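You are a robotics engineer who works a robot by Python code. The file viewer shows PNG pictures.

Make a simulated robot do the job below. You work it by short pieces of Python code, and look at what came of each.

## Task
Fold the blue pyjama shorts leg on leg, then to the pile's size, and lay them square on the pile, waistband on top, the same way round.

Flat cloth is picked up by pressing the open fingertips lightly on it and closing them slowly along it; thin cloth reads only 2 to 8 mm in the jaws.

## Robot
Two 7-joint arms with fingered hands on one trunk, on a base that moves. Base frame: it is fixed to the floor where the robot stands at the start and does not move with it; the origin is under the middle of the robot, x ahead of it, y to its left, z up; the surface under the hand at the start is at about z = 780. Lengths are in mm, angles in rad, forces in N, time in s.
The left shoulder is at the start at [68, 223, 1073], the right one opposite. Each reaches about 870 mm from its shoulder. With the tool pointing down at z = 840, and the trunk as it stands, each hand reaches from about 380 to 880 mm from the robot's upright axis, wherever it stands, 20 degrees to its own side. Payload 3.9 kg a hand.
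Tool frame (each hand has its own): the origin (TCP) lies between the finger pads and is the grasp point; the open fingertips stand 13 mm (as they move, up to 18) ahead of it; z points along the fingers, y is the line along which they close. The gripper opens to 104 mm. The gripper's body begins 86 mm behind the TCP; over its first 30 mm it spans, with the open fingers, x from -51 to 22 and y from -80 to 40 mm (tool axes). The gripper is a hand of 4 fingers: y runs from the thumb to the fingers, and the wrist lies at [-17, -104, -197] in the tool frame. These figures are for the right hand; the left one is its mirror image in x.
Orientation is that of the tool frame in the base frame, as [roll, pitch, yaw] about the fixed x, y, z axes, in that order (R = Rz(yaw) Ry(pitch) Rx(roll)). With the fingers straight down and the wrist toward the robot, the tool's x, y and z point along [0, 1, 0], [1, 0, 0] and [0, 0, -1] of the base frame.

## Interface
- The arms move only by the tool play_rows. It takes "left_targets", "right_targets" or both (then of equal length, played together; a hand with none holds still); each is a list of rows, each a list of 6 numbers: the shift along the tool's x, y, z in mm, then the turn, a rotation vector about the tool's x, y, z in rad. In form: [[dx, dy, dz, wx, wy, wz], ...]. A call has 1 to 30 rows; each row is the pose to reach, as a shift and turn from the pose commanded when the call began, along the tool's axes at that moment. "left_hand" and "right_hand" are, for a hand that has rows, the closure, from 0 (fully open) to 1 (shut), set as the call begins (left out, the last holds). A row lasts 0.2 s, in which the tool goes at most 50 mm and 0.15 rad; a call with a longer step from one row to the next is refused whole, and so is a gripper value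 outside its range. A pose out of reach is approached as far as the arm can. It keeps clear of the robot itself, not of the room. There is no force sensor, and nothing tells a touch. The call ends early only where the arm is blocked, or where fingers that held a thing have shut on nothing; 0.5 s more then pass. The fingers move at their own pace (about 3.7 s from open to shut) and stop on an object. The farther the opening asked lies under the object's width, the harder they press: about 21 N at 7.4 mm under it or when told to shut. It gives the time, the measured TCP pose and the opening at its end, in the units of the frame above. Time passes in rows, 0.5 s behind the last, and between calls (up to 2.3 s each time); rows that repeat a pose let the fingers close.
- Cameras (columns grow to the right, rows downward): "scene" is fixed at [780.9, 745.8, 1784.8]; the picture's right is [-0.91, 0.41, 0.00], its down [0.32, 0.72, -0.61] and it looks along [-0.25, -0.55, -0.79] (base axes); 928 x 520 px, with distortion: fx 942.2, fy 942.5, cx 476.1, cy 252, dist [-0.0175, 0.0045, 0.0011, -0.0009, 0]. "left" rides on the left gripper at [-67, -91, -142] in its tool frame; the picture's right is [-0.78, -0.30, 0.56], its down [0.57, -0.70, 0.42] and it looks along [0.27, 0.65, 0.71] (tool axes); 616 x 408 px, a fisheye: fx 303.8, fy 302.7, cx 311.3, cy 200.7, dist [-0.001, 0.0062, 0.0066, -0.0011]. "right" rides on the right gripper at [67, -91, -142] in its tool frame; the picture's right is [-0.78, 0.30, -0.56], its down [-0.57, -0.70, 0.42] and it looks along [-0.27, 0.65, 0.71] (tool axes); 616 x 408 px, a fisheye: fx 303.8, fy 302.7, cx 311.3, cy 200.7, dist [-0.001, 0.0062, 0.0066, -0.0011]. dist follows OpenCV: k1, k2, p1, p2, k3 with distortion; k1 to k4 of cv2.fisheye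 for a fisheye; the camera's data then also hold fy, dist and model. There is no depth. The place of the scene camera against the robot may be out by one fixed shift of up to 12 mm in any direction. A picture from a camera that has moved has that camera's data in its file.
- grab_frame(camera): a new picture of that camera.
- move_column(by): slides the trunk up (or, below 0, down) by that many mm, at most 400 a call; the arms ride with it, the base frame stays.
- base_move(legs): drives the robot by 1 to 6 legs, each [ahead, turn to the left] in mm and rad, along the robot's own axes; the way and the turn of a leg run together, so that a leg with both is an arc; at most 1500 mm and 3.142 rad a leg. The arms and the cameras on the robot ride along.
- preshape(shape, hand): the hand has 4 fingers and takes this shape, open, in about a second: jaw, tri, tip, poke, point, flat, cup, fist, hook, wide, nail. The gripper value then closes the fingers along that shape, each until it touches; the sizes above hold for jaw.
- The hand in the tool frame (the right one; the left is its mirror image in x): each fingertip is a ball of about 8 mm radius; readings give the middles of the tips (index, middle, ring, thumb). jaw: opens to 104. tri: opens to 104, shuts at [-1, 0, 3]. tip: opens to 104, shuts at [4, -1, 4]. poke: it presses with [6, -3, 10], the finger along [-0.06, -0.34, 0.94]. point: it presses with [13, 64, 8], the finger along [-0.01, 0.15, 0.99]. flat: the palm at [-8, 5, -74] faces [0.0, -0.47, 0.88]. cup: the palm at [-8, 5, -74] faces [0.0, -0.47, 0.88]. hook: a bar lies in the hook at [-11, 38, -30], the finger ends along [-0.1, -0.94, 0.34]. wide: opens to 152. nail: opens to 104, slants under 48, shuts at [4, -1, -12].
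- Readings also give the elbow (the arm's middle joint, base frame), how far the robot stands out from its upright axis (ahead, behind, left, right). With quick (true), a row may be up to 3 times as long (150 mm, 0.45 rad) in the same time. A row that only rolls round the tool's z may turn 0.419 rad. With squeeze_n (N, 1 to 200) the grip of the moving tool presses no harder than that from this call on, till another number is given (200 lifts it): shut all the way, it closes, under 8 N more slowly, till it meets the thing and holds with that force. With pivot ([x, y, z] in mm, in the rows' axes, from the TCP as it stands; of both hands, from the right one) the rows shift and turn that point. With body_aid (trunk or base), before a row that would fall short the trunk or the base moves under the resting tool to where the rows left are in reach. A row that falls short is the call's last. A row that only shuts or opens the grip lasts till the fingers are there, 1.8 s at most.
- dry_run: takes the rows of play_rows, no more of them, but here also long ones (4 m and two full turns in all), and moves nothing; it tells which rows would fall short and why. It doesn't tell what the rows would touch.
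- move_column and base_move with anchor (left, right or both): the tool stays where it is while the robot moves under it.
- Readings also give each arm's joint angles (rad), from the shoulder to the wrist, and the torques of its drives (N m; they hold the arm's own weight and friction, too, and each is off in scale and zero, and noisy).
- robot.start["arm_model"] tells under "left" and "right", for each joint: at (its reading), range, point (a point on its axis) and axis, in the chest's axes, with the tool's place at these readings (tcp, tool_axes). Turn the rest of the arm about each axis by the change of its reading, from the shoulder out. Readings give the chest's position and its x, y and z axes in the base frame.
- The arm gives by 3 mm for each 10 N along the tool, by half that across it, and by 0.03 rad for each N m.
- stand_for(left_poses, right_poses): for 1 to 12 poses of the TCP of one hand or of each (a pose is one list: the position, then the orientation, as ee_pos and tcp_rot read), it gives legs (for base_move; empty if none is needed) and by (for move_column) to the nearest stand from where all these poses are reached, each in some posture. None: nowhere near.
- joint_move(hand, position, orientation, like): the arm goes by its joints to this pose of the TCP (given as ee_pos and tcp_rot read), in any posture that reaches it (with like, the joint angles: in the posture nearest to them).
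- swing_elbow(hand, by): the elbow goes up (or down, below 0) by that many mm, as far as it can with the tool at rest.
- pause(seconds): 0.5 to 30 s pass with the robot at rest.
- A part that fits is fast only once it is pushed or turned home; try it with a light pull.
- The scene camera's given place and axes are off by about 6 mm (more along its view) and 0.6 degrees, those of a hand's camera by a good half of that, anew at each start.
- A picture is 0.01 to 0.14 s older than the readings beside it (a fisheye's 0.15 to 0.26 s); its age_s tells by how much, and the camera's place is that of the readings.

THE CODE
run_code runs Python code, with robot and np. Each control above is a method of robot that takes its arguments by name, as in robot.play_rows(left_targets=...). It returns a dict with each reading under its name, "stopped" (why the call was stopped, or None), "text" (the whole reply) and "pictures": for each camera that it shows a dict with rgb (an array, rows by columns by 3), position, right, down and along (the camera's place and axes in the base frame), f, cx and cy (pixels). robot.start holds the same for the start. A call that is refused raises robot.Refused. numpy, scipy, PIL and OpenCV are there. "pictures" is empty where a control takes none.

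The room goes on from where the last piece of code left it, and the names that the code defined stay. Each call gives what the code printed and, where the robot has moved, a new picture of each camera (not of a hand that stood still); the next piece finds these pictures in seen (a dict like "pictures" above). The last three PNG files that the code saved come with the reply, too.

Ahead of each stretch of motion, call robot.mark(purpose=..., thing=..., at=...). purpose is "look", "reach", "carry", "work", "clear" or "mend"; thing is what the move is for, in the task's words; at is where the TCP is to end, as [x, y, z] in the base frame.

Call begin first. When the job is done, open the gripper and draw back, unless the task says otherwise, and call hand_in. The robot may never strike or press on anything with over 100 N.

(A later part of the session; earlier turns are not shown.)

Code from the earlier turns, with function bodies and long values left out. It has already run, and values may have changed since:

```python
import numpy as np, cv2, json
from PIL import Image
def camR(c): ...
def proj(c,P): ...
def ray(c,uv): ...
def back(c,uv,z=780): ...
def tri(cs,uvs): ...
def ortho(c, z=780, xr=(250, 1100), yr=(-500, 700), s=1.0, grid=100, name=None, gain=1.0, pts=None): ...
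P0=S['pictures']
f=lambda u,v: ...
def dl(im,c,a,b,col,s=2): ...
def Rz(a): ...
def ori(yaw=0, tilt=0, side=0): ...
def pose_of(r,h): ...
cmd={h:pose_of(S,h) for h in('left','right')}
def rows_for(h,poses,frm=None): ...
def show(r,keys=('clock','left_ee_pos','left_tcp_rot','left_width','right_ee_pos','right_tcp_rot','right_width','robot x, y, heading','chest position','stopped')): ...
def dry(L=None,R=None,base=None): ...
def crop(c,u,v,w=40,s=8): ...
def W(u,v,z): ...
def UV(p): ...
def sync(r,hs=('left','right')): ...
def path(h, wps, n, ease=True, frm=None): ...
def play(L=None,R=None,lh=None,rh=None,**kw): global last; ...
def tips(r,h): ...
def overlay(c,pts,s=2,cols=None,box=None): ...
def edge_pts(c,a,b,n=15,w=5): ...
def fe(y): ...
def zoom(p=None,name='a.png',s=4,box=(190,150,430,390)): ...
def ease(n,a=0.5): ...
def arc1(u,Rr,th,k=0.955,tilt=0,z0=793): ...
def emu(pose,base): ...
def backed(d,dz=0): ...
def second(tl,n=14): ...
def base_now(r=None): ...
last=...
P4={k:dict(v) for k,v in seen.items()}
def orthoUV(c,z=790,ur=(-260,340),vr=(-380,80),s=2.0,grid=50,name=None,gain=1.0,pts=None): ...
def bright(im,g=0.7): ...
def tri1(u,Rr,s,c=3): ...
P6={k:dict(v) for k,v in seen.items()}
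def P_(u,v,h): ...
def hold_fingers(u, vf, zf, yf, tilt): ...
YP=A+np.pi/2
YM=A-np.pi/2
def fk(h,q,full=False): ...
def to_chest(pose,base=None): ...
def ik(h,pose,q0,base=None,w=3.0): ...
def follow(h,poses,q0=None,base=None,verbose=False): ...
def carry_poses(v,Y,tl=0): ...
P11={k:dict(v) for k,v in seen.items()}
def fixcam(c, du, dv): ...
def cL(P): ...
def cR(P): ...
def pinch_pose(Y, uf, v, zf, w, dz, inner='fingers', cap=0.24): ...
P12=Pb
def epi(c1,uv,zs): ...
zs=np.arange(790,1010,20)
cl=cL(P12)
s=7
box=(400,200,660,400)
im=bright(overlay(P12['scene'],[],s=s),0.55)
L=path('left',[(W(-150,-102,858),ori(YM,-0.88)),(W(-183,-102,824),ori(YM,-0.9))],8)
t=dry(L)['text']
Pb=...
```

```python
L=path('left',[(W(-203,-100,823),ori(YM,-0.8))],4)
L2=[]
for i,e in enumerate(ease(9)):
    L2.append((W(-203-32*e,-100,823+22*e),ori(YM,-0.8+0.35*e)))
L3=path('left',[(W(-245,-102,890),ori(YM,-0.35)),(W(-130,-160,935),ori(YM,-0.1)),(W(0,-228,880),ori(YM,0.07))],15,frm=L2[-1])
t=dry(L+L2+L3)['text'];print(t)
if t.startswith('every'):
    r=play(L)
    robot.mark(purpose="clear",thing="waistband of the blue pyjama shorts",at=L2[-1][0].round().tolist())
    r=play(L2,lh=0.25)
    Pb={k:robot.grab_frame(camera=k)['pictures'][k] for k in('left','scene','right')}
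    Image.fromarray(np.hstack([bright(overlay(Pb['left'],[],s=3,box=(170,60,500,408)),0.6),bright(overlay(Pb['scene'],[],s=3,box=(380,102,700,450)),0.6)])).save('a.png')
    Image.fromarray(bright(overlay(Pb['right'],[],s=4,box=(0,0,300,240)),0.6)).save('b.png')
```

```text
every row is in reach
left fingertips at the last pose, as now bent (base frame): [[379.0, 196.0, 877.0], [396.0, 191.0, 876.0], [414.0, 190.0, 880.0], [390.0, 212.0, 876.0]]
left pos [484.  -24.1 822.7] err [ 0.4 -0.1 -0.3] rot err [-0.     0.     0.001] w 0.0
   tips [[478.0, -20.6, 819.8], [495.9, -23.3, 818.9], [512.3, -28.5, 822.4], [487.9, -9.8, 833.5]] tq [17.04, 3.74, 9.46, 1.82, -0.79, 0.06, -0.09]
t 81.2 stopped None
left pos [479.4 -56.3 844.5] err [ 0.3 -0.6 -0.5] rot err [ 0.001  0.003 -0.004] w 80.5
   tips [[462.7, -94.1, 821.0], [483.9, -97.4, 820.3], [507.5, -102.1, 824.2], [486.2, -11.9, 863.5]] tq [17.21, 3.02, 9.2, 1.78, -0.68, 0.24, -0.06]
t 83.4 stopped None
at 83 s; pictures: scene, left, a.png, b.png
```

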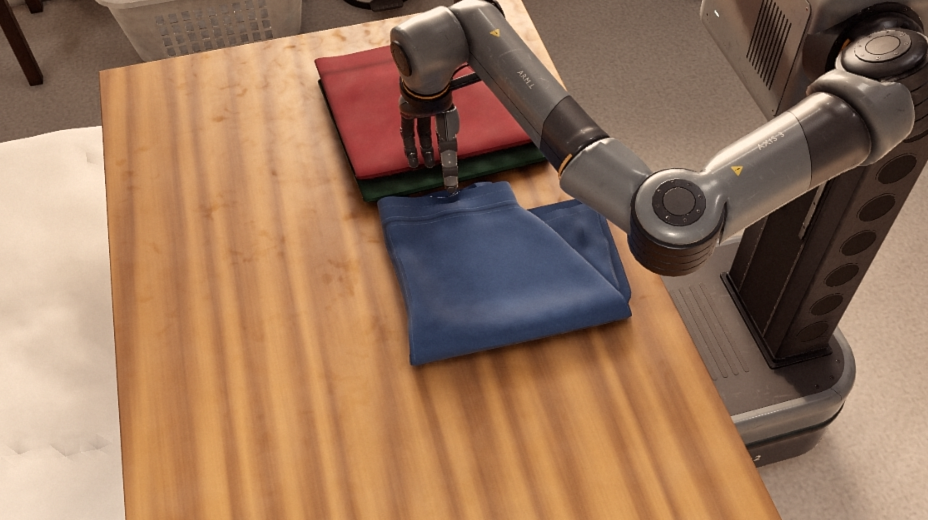

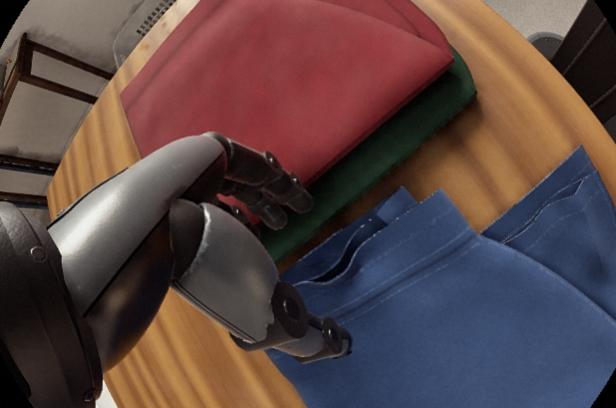

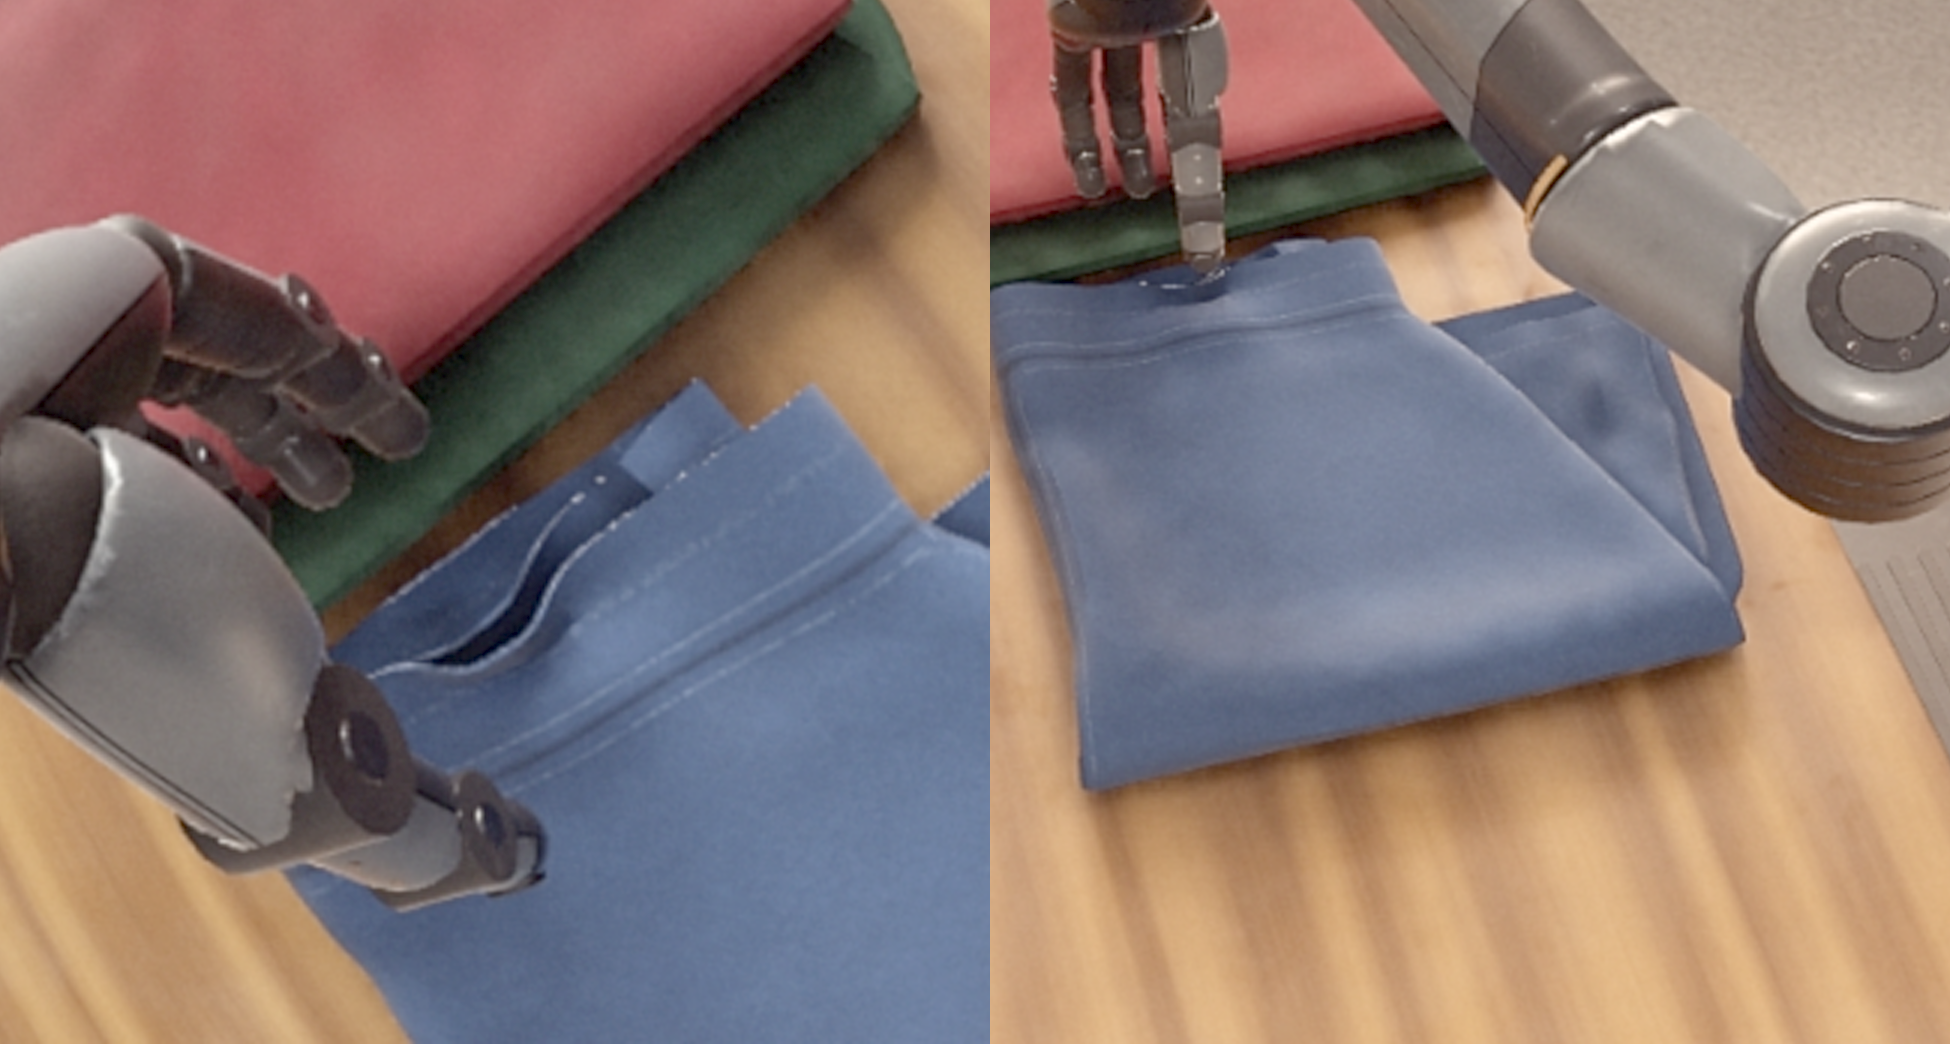

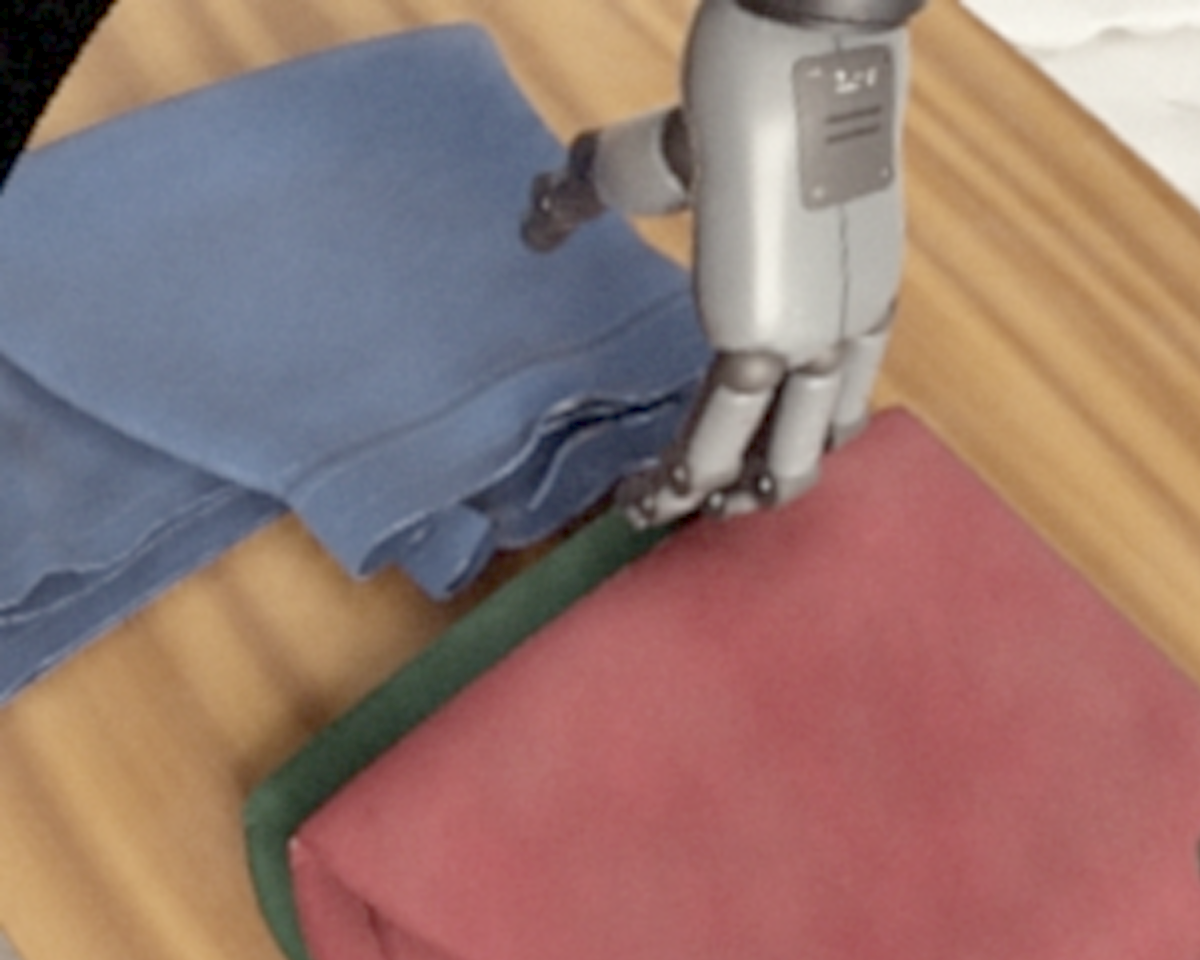

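```python
L3=path('left',[(W(-222,-102,890),ori(YM,-0.35)),(W(-120,-160,930),ori(YM,-0.1)),(W(5,-228,885),ori(YM,0.07))],14)
t=dry(L3)['text'];print(t)
if t.startswith('every'):
    robot.mark(purpose="reach",thing="crease of the folded blue pyjama shorts",at=L3[-1][0].round().tolist())
    r=play(L3)
    P13={k:robot.grab_frame(camera=k)['pictures'][k] for k in('left','scene','right')}
    a=ortho(P11['scene'],z=815,xr=(220,650),yr=(-430,0),s=2,grid=50); b=ortho(P13['scene'],z=815,xr=(220,650),yr=(-430,0),s=2,grid=50)
    Image.fromarray(np.hstack([a,b])).save('a.png')
    a=ortho(cR(P11),z=815,xr=(220,650),yr=(-430,0),s=2,grid=50); b=ortho(cR(P13),z=815,xr=(220,650),yr=(-430,0),s=2,grid=50)
    Image.fromarray(np.hstack([a,b])).save('b.png')
```

```text
every row is in reach
left fingertips at the last pose, as now bent (base frame): [[369.0, 156.0, 884.0], [391.0, 152.0, 884.0], [413.0, 150.0, 888.0], [393.0, 247.0, 879.0]]
left pos [387.  200.2 883.9] err [ 1.1  0.3 -1.1] rot err [-0.001  0.002  0.003] w 80.5
   tips [[369.7, 155.9, 883.4], [390.9, 152.4, 882.9], [414.8, 150.0, 886.9], [393.9, 248.1, 877.9]] tq [8.57, 9.3, 8.18, -0.84, -0.04, 0.42, -0.03]
t 86.8 stopped None
at 87 s; pictures: scene, left, a.png, b.png
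```

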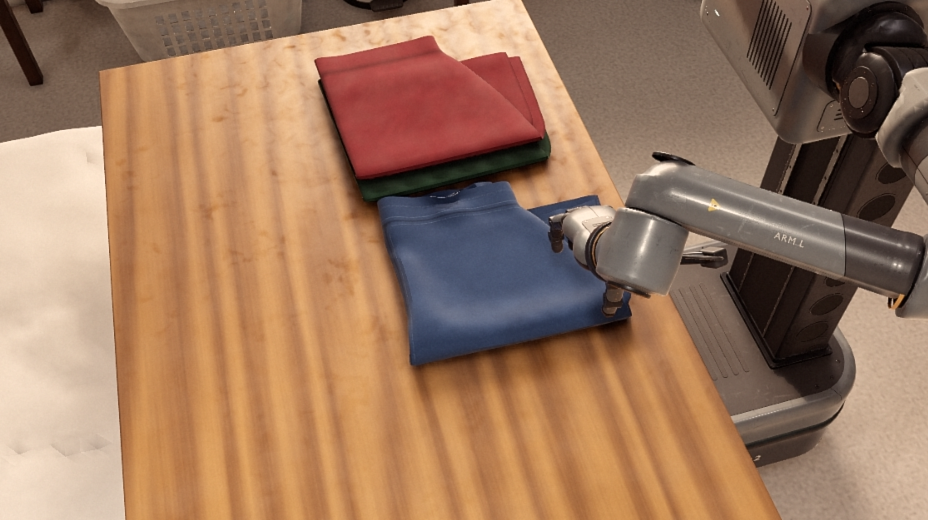

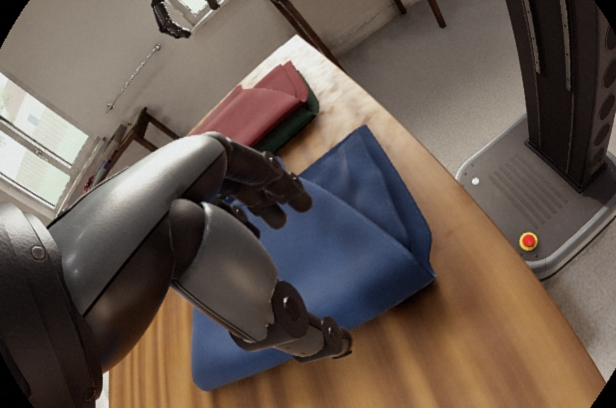

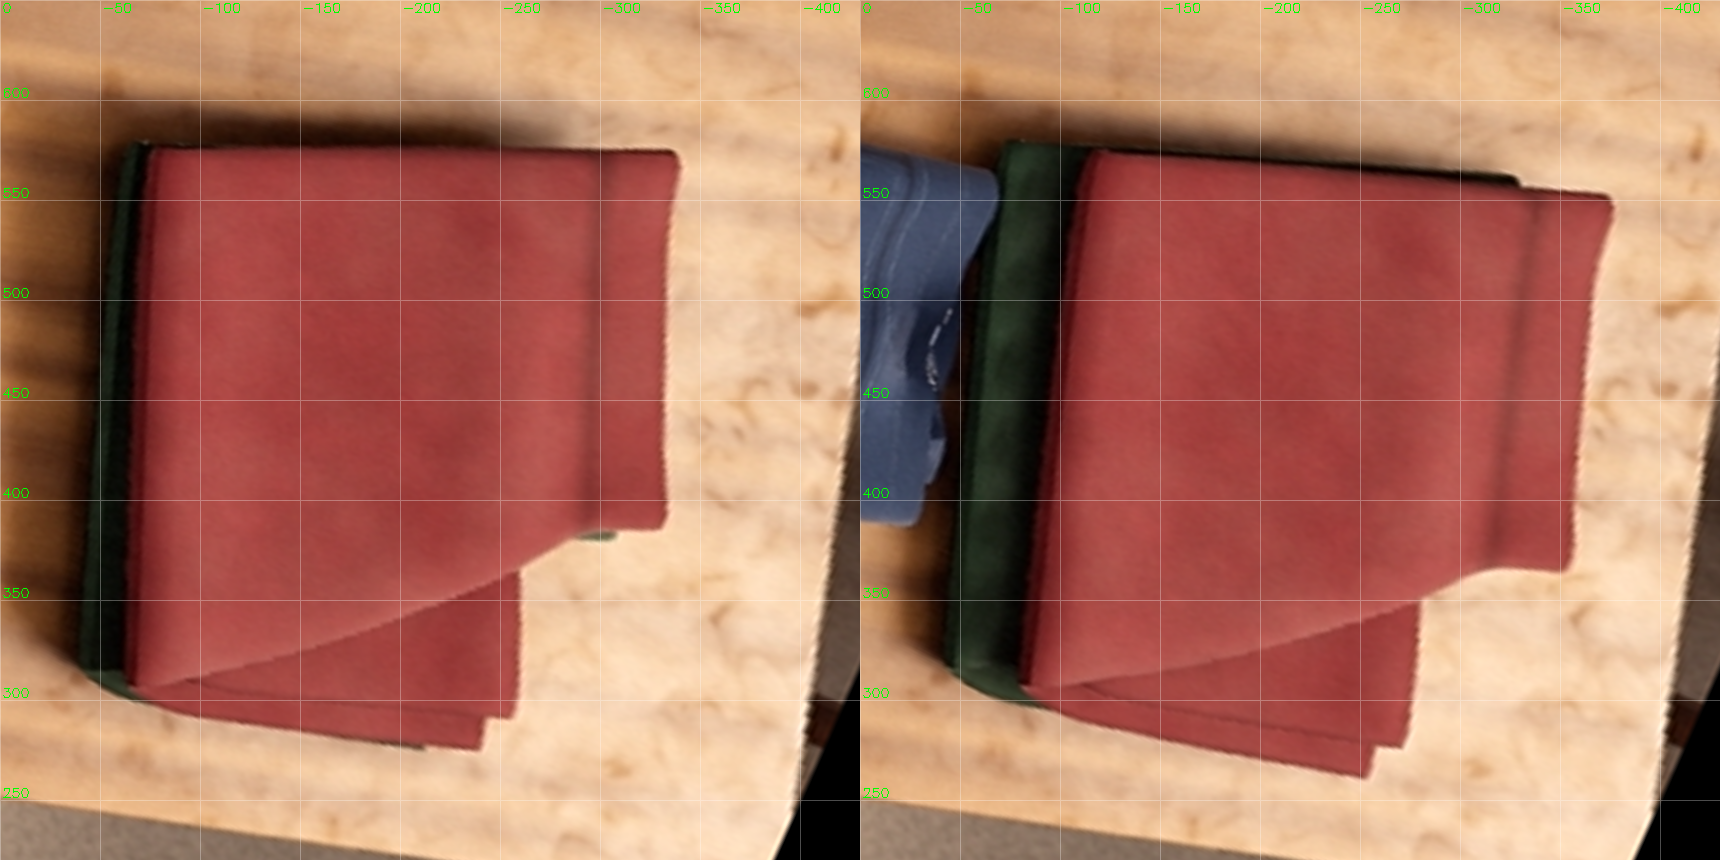

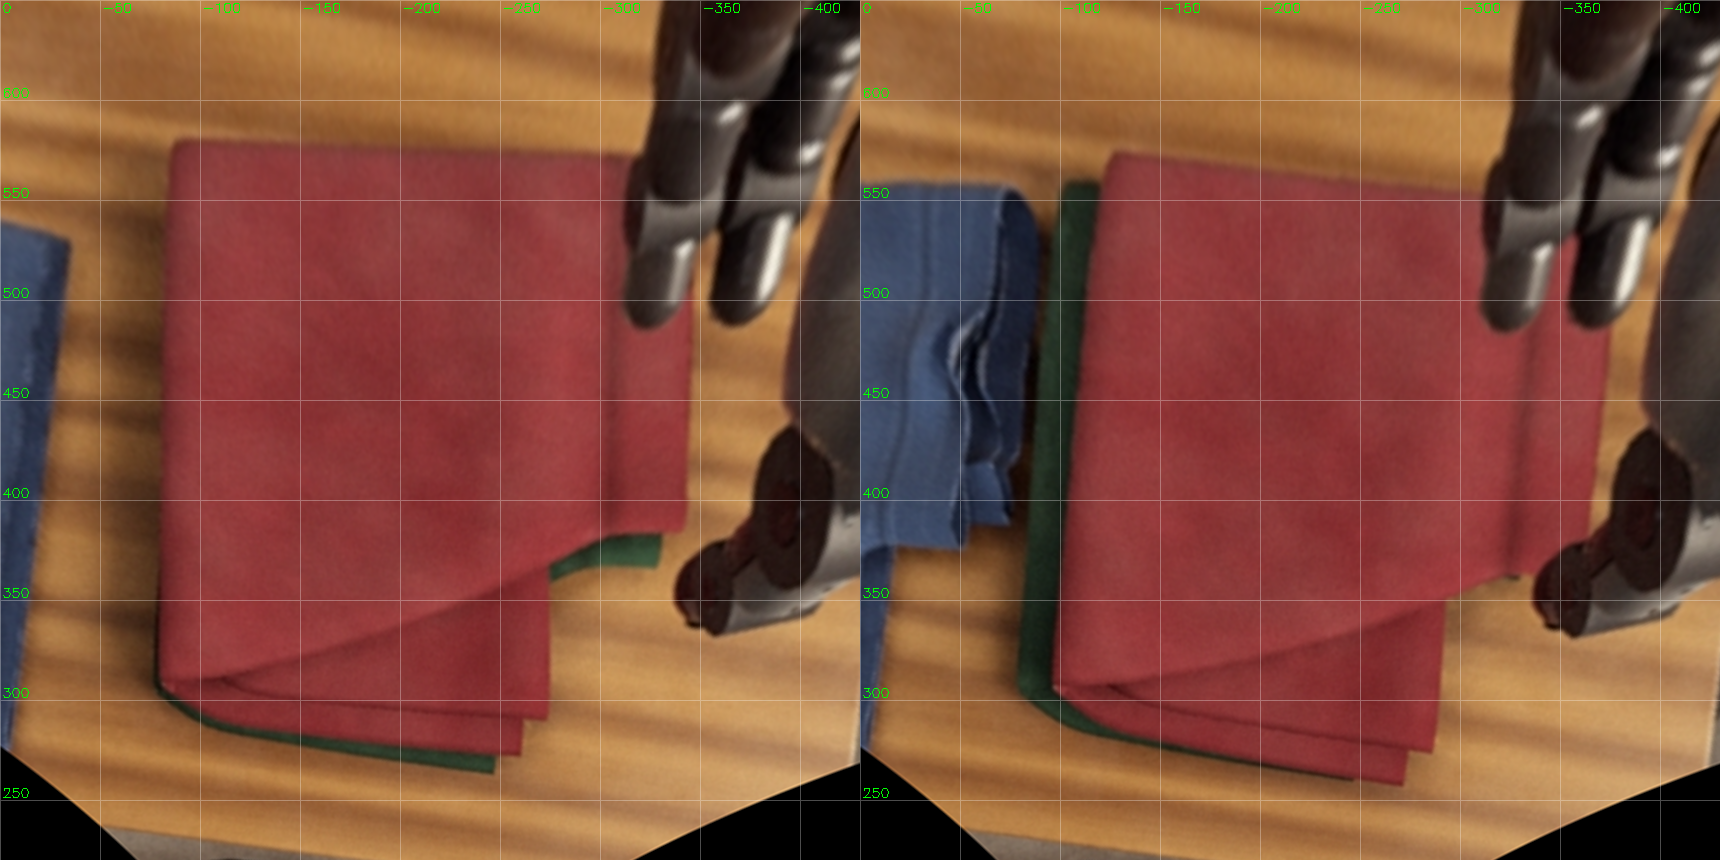

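```python
views={'s':P11['scene'],'r0':cR(P0),'r4':cR(P4),'r6':cR(P6),'r11':cR(P11),'r13':cR(P13),'s13':P13['scene'],'l13':cL(P13)}
pts={'waistFar':{'s':(308,78),'r0':(402,384),'r4':(399,379),'r6':(417,362)},
 'creaseFar':{'s':(365,197),'r0':(264,322),'r4':(266,348),'r6':(296,321),'r11':(207,86)},
 'waistNear':{'s':(426,48),'r11':(286,290)},
 'hemTop':{'s':(501,61),'r11':(198,328)},
 'hemLow':{'s':(515.5,64.5),'r11':(179,335)},
 'hemGreen':{'s':(523,76),'r11':(163,335)},
 'creaseNear':{'s':(548,144),'r11':(64,201)},
 'blueIn':{'s':(402,239),'r11':(161,80),'r0':(201.5,314.5),'r4':(212,347)}}
rows=[]
for k,o in pts.items():
    p,e=tri([views[a] for a in o],list(o.values())); print(k,p.round(1),e,end='  ')
    ro={a:b for a,b in o.items() if a[0]=='r'}
    if len(ro)>1: p,e=tri([views[a] for a in ro],list(ro.values())); print('right only',p.round(1),e,end='')
    print()
    t=[bright(crop(views[a],*b,w=12,s=6)) for a,b in o.items()]
    while len(t)<5:t.append(np.zeros_like(t[0]))
    rows.append(np.hstack(t))
Image.fromarray(np.hstack([np.vstack(rows[:4]),np.vstack(rows[4:])])).save('a.png')
```

```text
waistFar [ 575.8 -340.6  813. ] [2.8, 2.0, 3.2, 2.8]  right only [ 581.  -355.3  801.7] [0.2, 0.5, 0.4]
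creaseFar [576.5 -84.3 811.7] [1.9, 1.4, 4.4, 1.3, 4.4]  right only [576.8 -84.6 811.7] [1.0, 4.9, 1.3, 3.9]
waistNear [ 384.2 -339.7  810.4] [4.7, 4.7]  
hemTop [ 288.3 -271.7  802.4] [6.0, 6.0]  
hemLow [ 270.3 -258.5  799. ] [6.6, 6.6]  
hemGreen [ 262.5 -246.1  782.1] [6.4, 6.4]  
creaseNear [305.4 -75.7 807.2] [5.2, 5.2]  
blueIn [553.2 -17.1 785.5] [4.4, 1.6, 2.4, 2.3]  right only [554.3 -17.9 785.9] [0.3, 2.0, 1.8]
at 87 s; pictures: a.png
```

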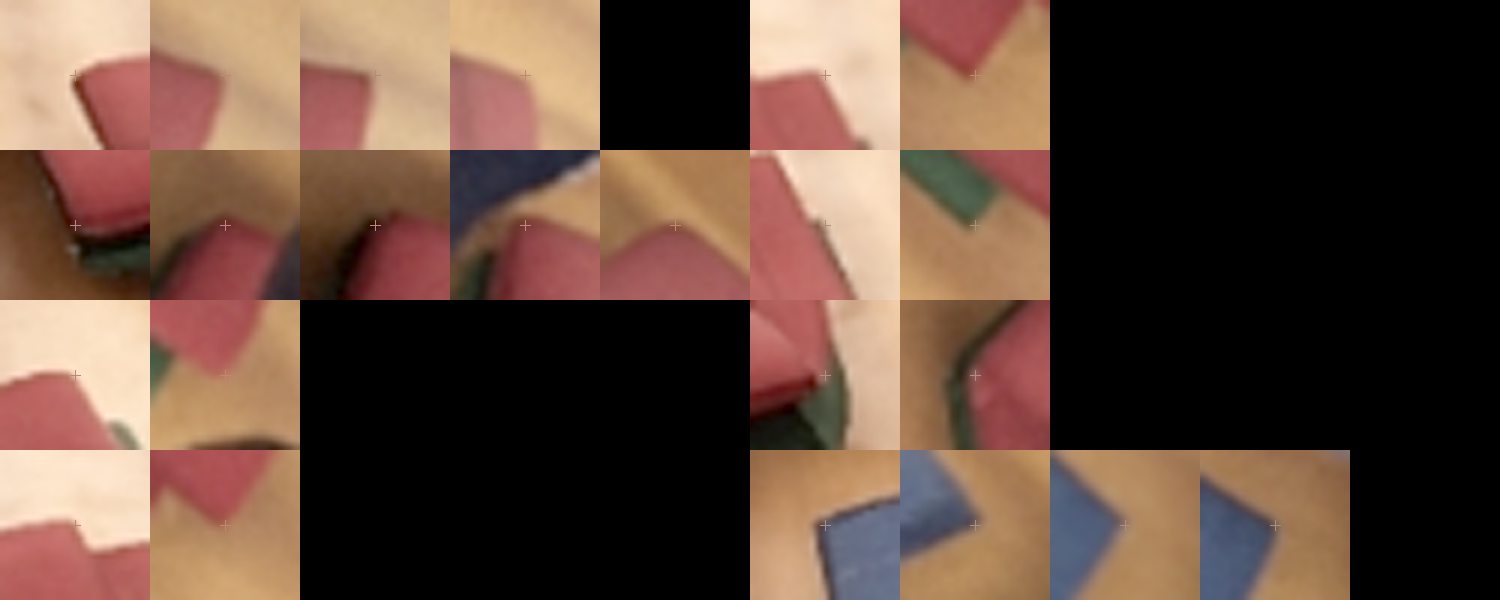

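```python
print(cmd['right'][0],last['right_ee_pos'],cmd['left'][0],last['left_ee_pos'])
GP=ori(-0.134,0.0)
R=path('right',[([375,-370,915],ori(-0.06)),([402,-396,850],GP),([406,-392,812.5],GP)],10)
t=dry(None,R+[([437,-349,812.5],GP)])['text'];print(t)
if t.startswith('every'):
    robot.mark(purpose="mend",thing="push the red shorts back square on the pile",at=R[-1][0].round().tolist())
    r=play(None,R)
    P14={k:robot.grab_frame(camera=k)['pictures'][k] for k in('scene','right')}
    T=tips(last,'right')
    Image.fromarray(bright(overlay(cR(P14),list(T),s=3,box=(60,40,460,408)),0.7)).save('a.png')
    Image.fromarray(bright(overlay(P14['scene'],list(T),s=6,box=(300,0,560,130)),0.9)).save('b.png')
    ortho(cR(P14),z=811,xr=(250,600),yr=(-430,-150),s=3,grid=50,name='c.png',pts=T);
```

```text
[ 325.94951932 -281.46172328  985.        ] [326.0, -281.5, 984.0] [385.94688002 199.87944129 885.        ] [387.0, 200.2, 883.9]
every row is in reach
right fingertips at the last pose, as now bent (base frame): [[473.0, -344.0, 808.0], [470.0, -365.0, 808.0], [468.0, -387.0, 812.0], [402.0, -345.0, 809.0]]
right pos [ 406.7 -392.7  812. ] err [ 0.7 -0.7 -0.5] rot err [ 0.005 -0.     0.003] w 53.2
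   tips [[442.1, -388.1, 807.3], [440.0, -408.0, 808.2], [437.0, -429.7, 811.6], [370.9, -388.2, 808.2]] tq [8.13, 6.53, 6.03, -3.94, 0.2, -0.59, -0.08]
t 89.2 stopped None
at 89 s; pictures: scene, right, a.png, b.png, c.png
```

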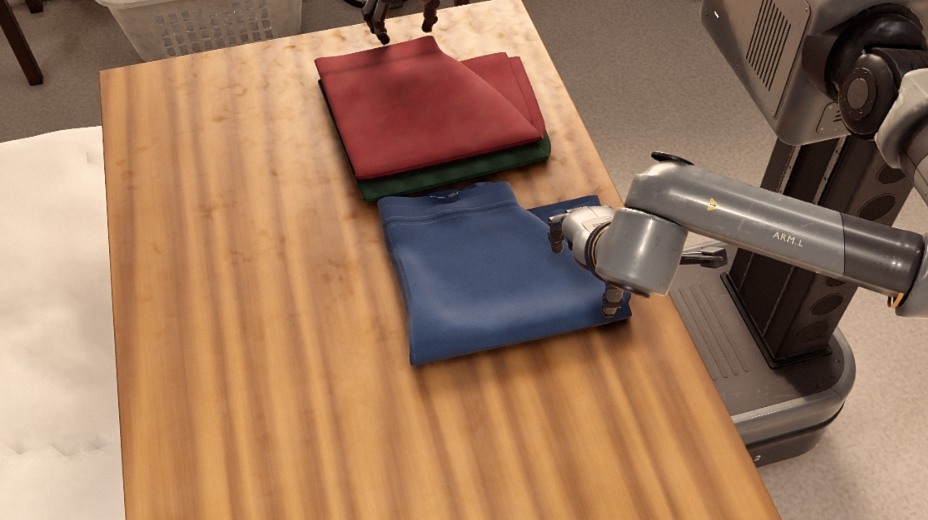

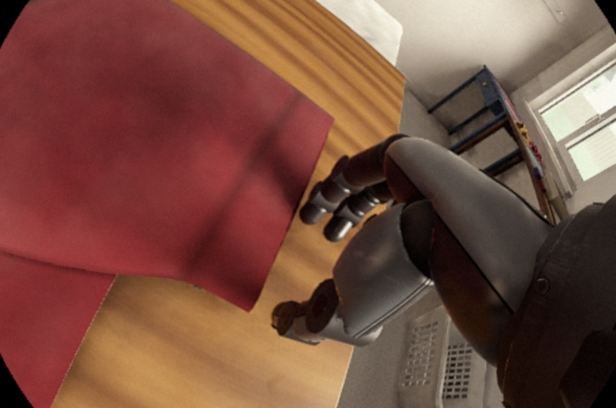

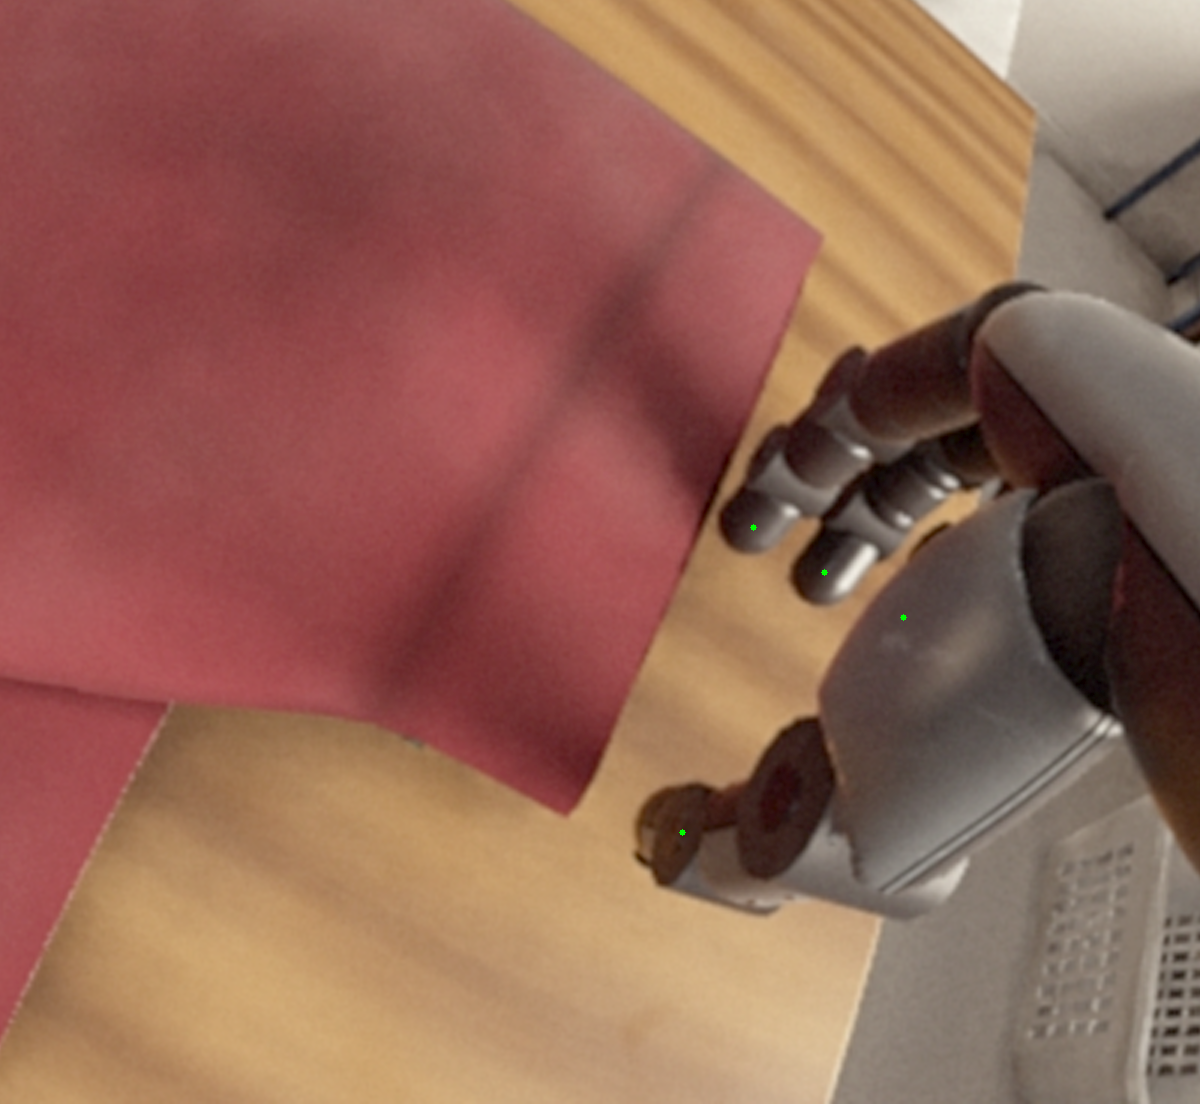

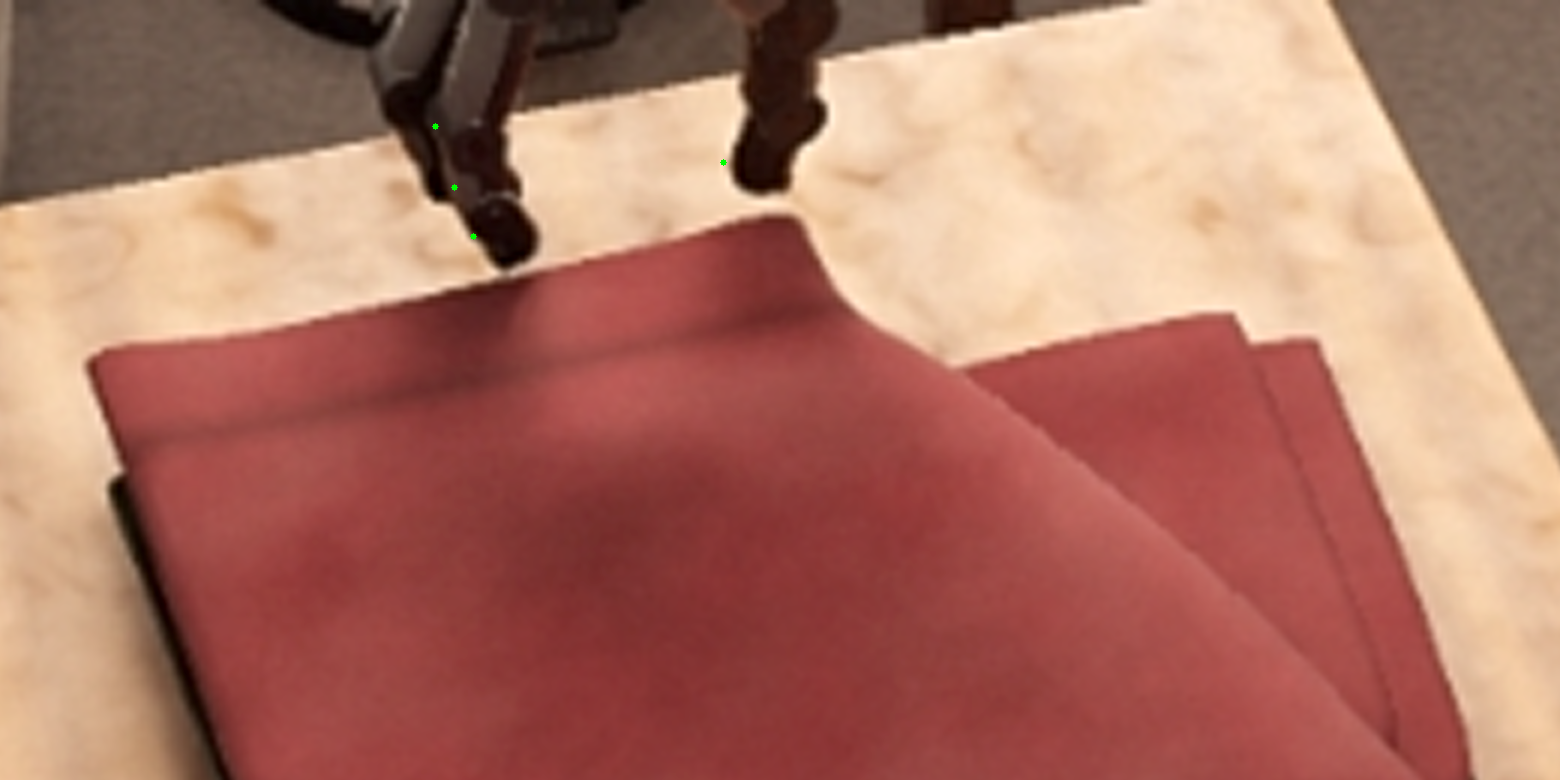

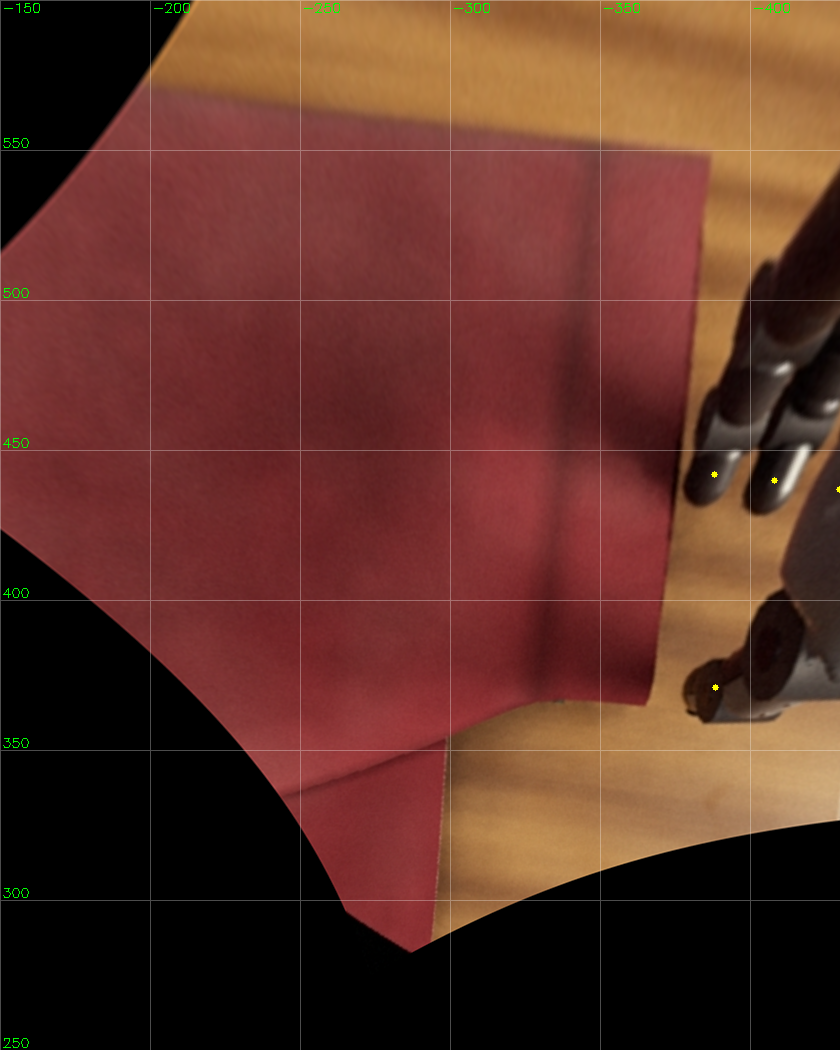

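```python
GP2=ori(-0.17,0.0)
R=path('right',[([431,-359,812.5],GP2)],7)
robot.mark(purpose="mend",thing="push the red shorts back square on the pile",at=R[-1][0].round().tolist())
r=play(None,R)
P15={k:robot.grab_frame(camera=k)['pictures'][k] for k in('scene','right')}
a=ortho(P11['scene'],z=815,xr=(220,650),yr=(-430,0),s=2,grid=50); b=ortho(P15['scene'],z=815,xr=(220,650),yr=(-430,0),s=2,grid=50)
Image.fromarray(np.hstack([a,b])).save('a.png')
```

```text
right pos [ 431.4 -360.4  812.9] err [ 0.4 -1.4  0.4] rot err [-0.003  0.002 -0.001] w 55.8
   tips [[467.0, -357.2, 808.1], [464.0, -377.0, 809.2], [460.2, -398.6, 812.7], [394.5, -354.1, 810.3]] tq [8.85, 2.94, 5.81, -3.02, 0.46, -1.11, 0.06]
t 91.1 stopped None
at 91 s; pictures: scene, right, a.png
```

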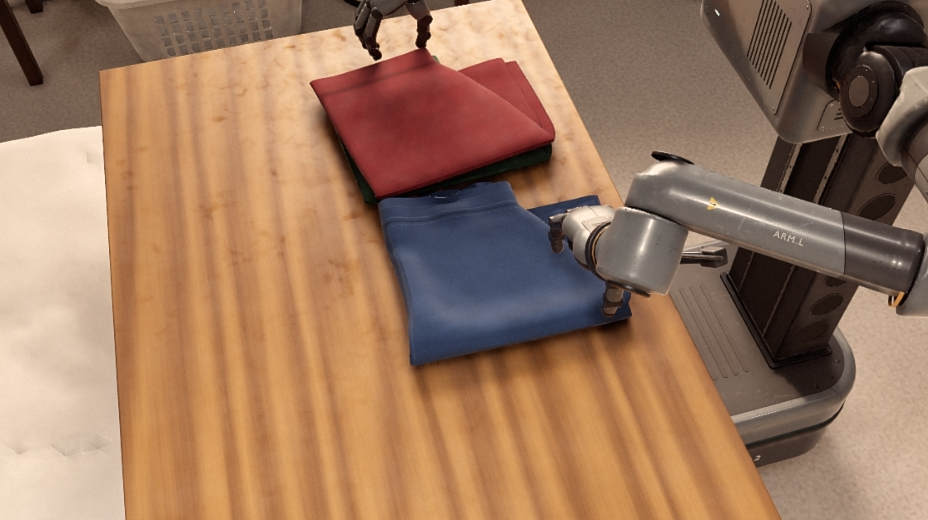

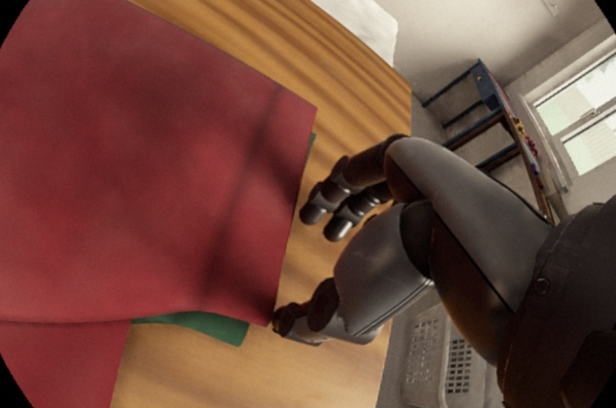

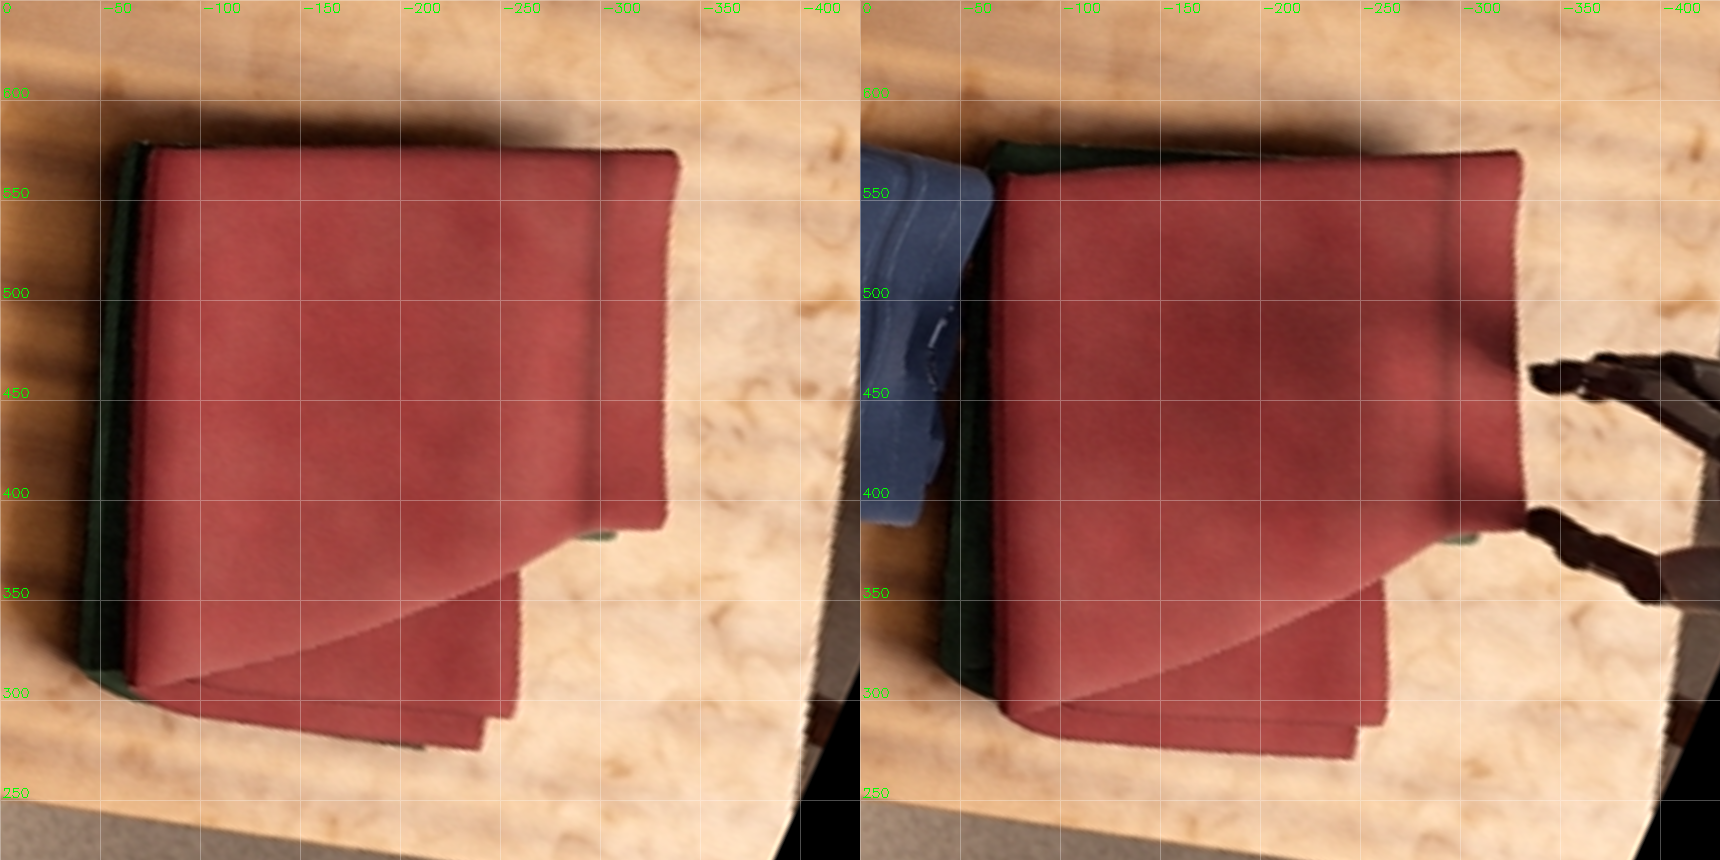

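```python
orthoUV(P15['scene'],z=805,name='a.png',gain=1.3,ur=(-300,100),vr=(-350,50),s=2.5)
orthoUV(cL(P13),z=800,name='b.png',gain=1.3,ur=(-300,100),vr=(-350,50),s=2.5)
Image.fromarray(bright(overlay(P13['left'],[],s=4,box=(170,100,470,408)),0.6)).save('c.png')
st=(np.array([470,-330,930.]),ori(0.1))
q0=follow('right',path('right',[st],4))[-1][0]; print(q0.round(2))
en=(W(-15,-50,900),ori(YP,-0.05))
q1,e=ik('right',en,np.array([1.4,0.2,-1.0,1.0,1.54,-1.1,-0.55])); print(q1.round(2),e)
b=base_now()
for t in np.linspace(0,1,9):
    P,M,pp=fk('right',q0+(q1-q0)*t,True); Wd=lambda p:(Rz(b[2])@p+[b[0],b[1],last['chest position'][2]]).round()
    print(Wd(P),(Rz(b[2])@M[:,2]).round(2),'wrist',Wd(pp[5]))
```

```text
[ 1.38  1.68 -1.37  1.82 -1.49  0.84 -2.88]
[ 1.52  0.09 -0.99  0.92  1.58 -1.21 -0.52] 0.022590845160606526
[ 470. -330.  930.] [ 0. -0. -1.] wrist [ 368. -357. 1127.]
[ 539. -190. 1022.] [ 0.12  0.62 -0.77] wrist [ 412. -315. 1156.]
[ 595. -110. 1143.] [ 0.21  0.96 -0.2 ] wrist [ 452. -276. 1182.]
[ 656.  -95. 1239.] [0.36 0.84 0.4 ] wrist [ 489. -238. 1201.]
[ 723. -111. 1262.] [0.63 0.4  0.66] wrist [ 524. -197. 1207.]
[ 774. -109. 1200.] [ 0.9  -0.06  0.43] wrist [ 554. -149. 1198.]
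[ 775.  -56. 1083.] [ 0.95 -0.26 -0.17] wrist [ 575.  -91. 1175.]
[701.  44. 966.] [ 0.62 -0.19 -0.76] wrist [ 579.  -21. 1142.]
[559. 155. 900.] [-0.01 -0.05 -1.  ] wrist [ 563.   59. 1102.]
at 91 s; pictures: a.png, b.png, c.png
```

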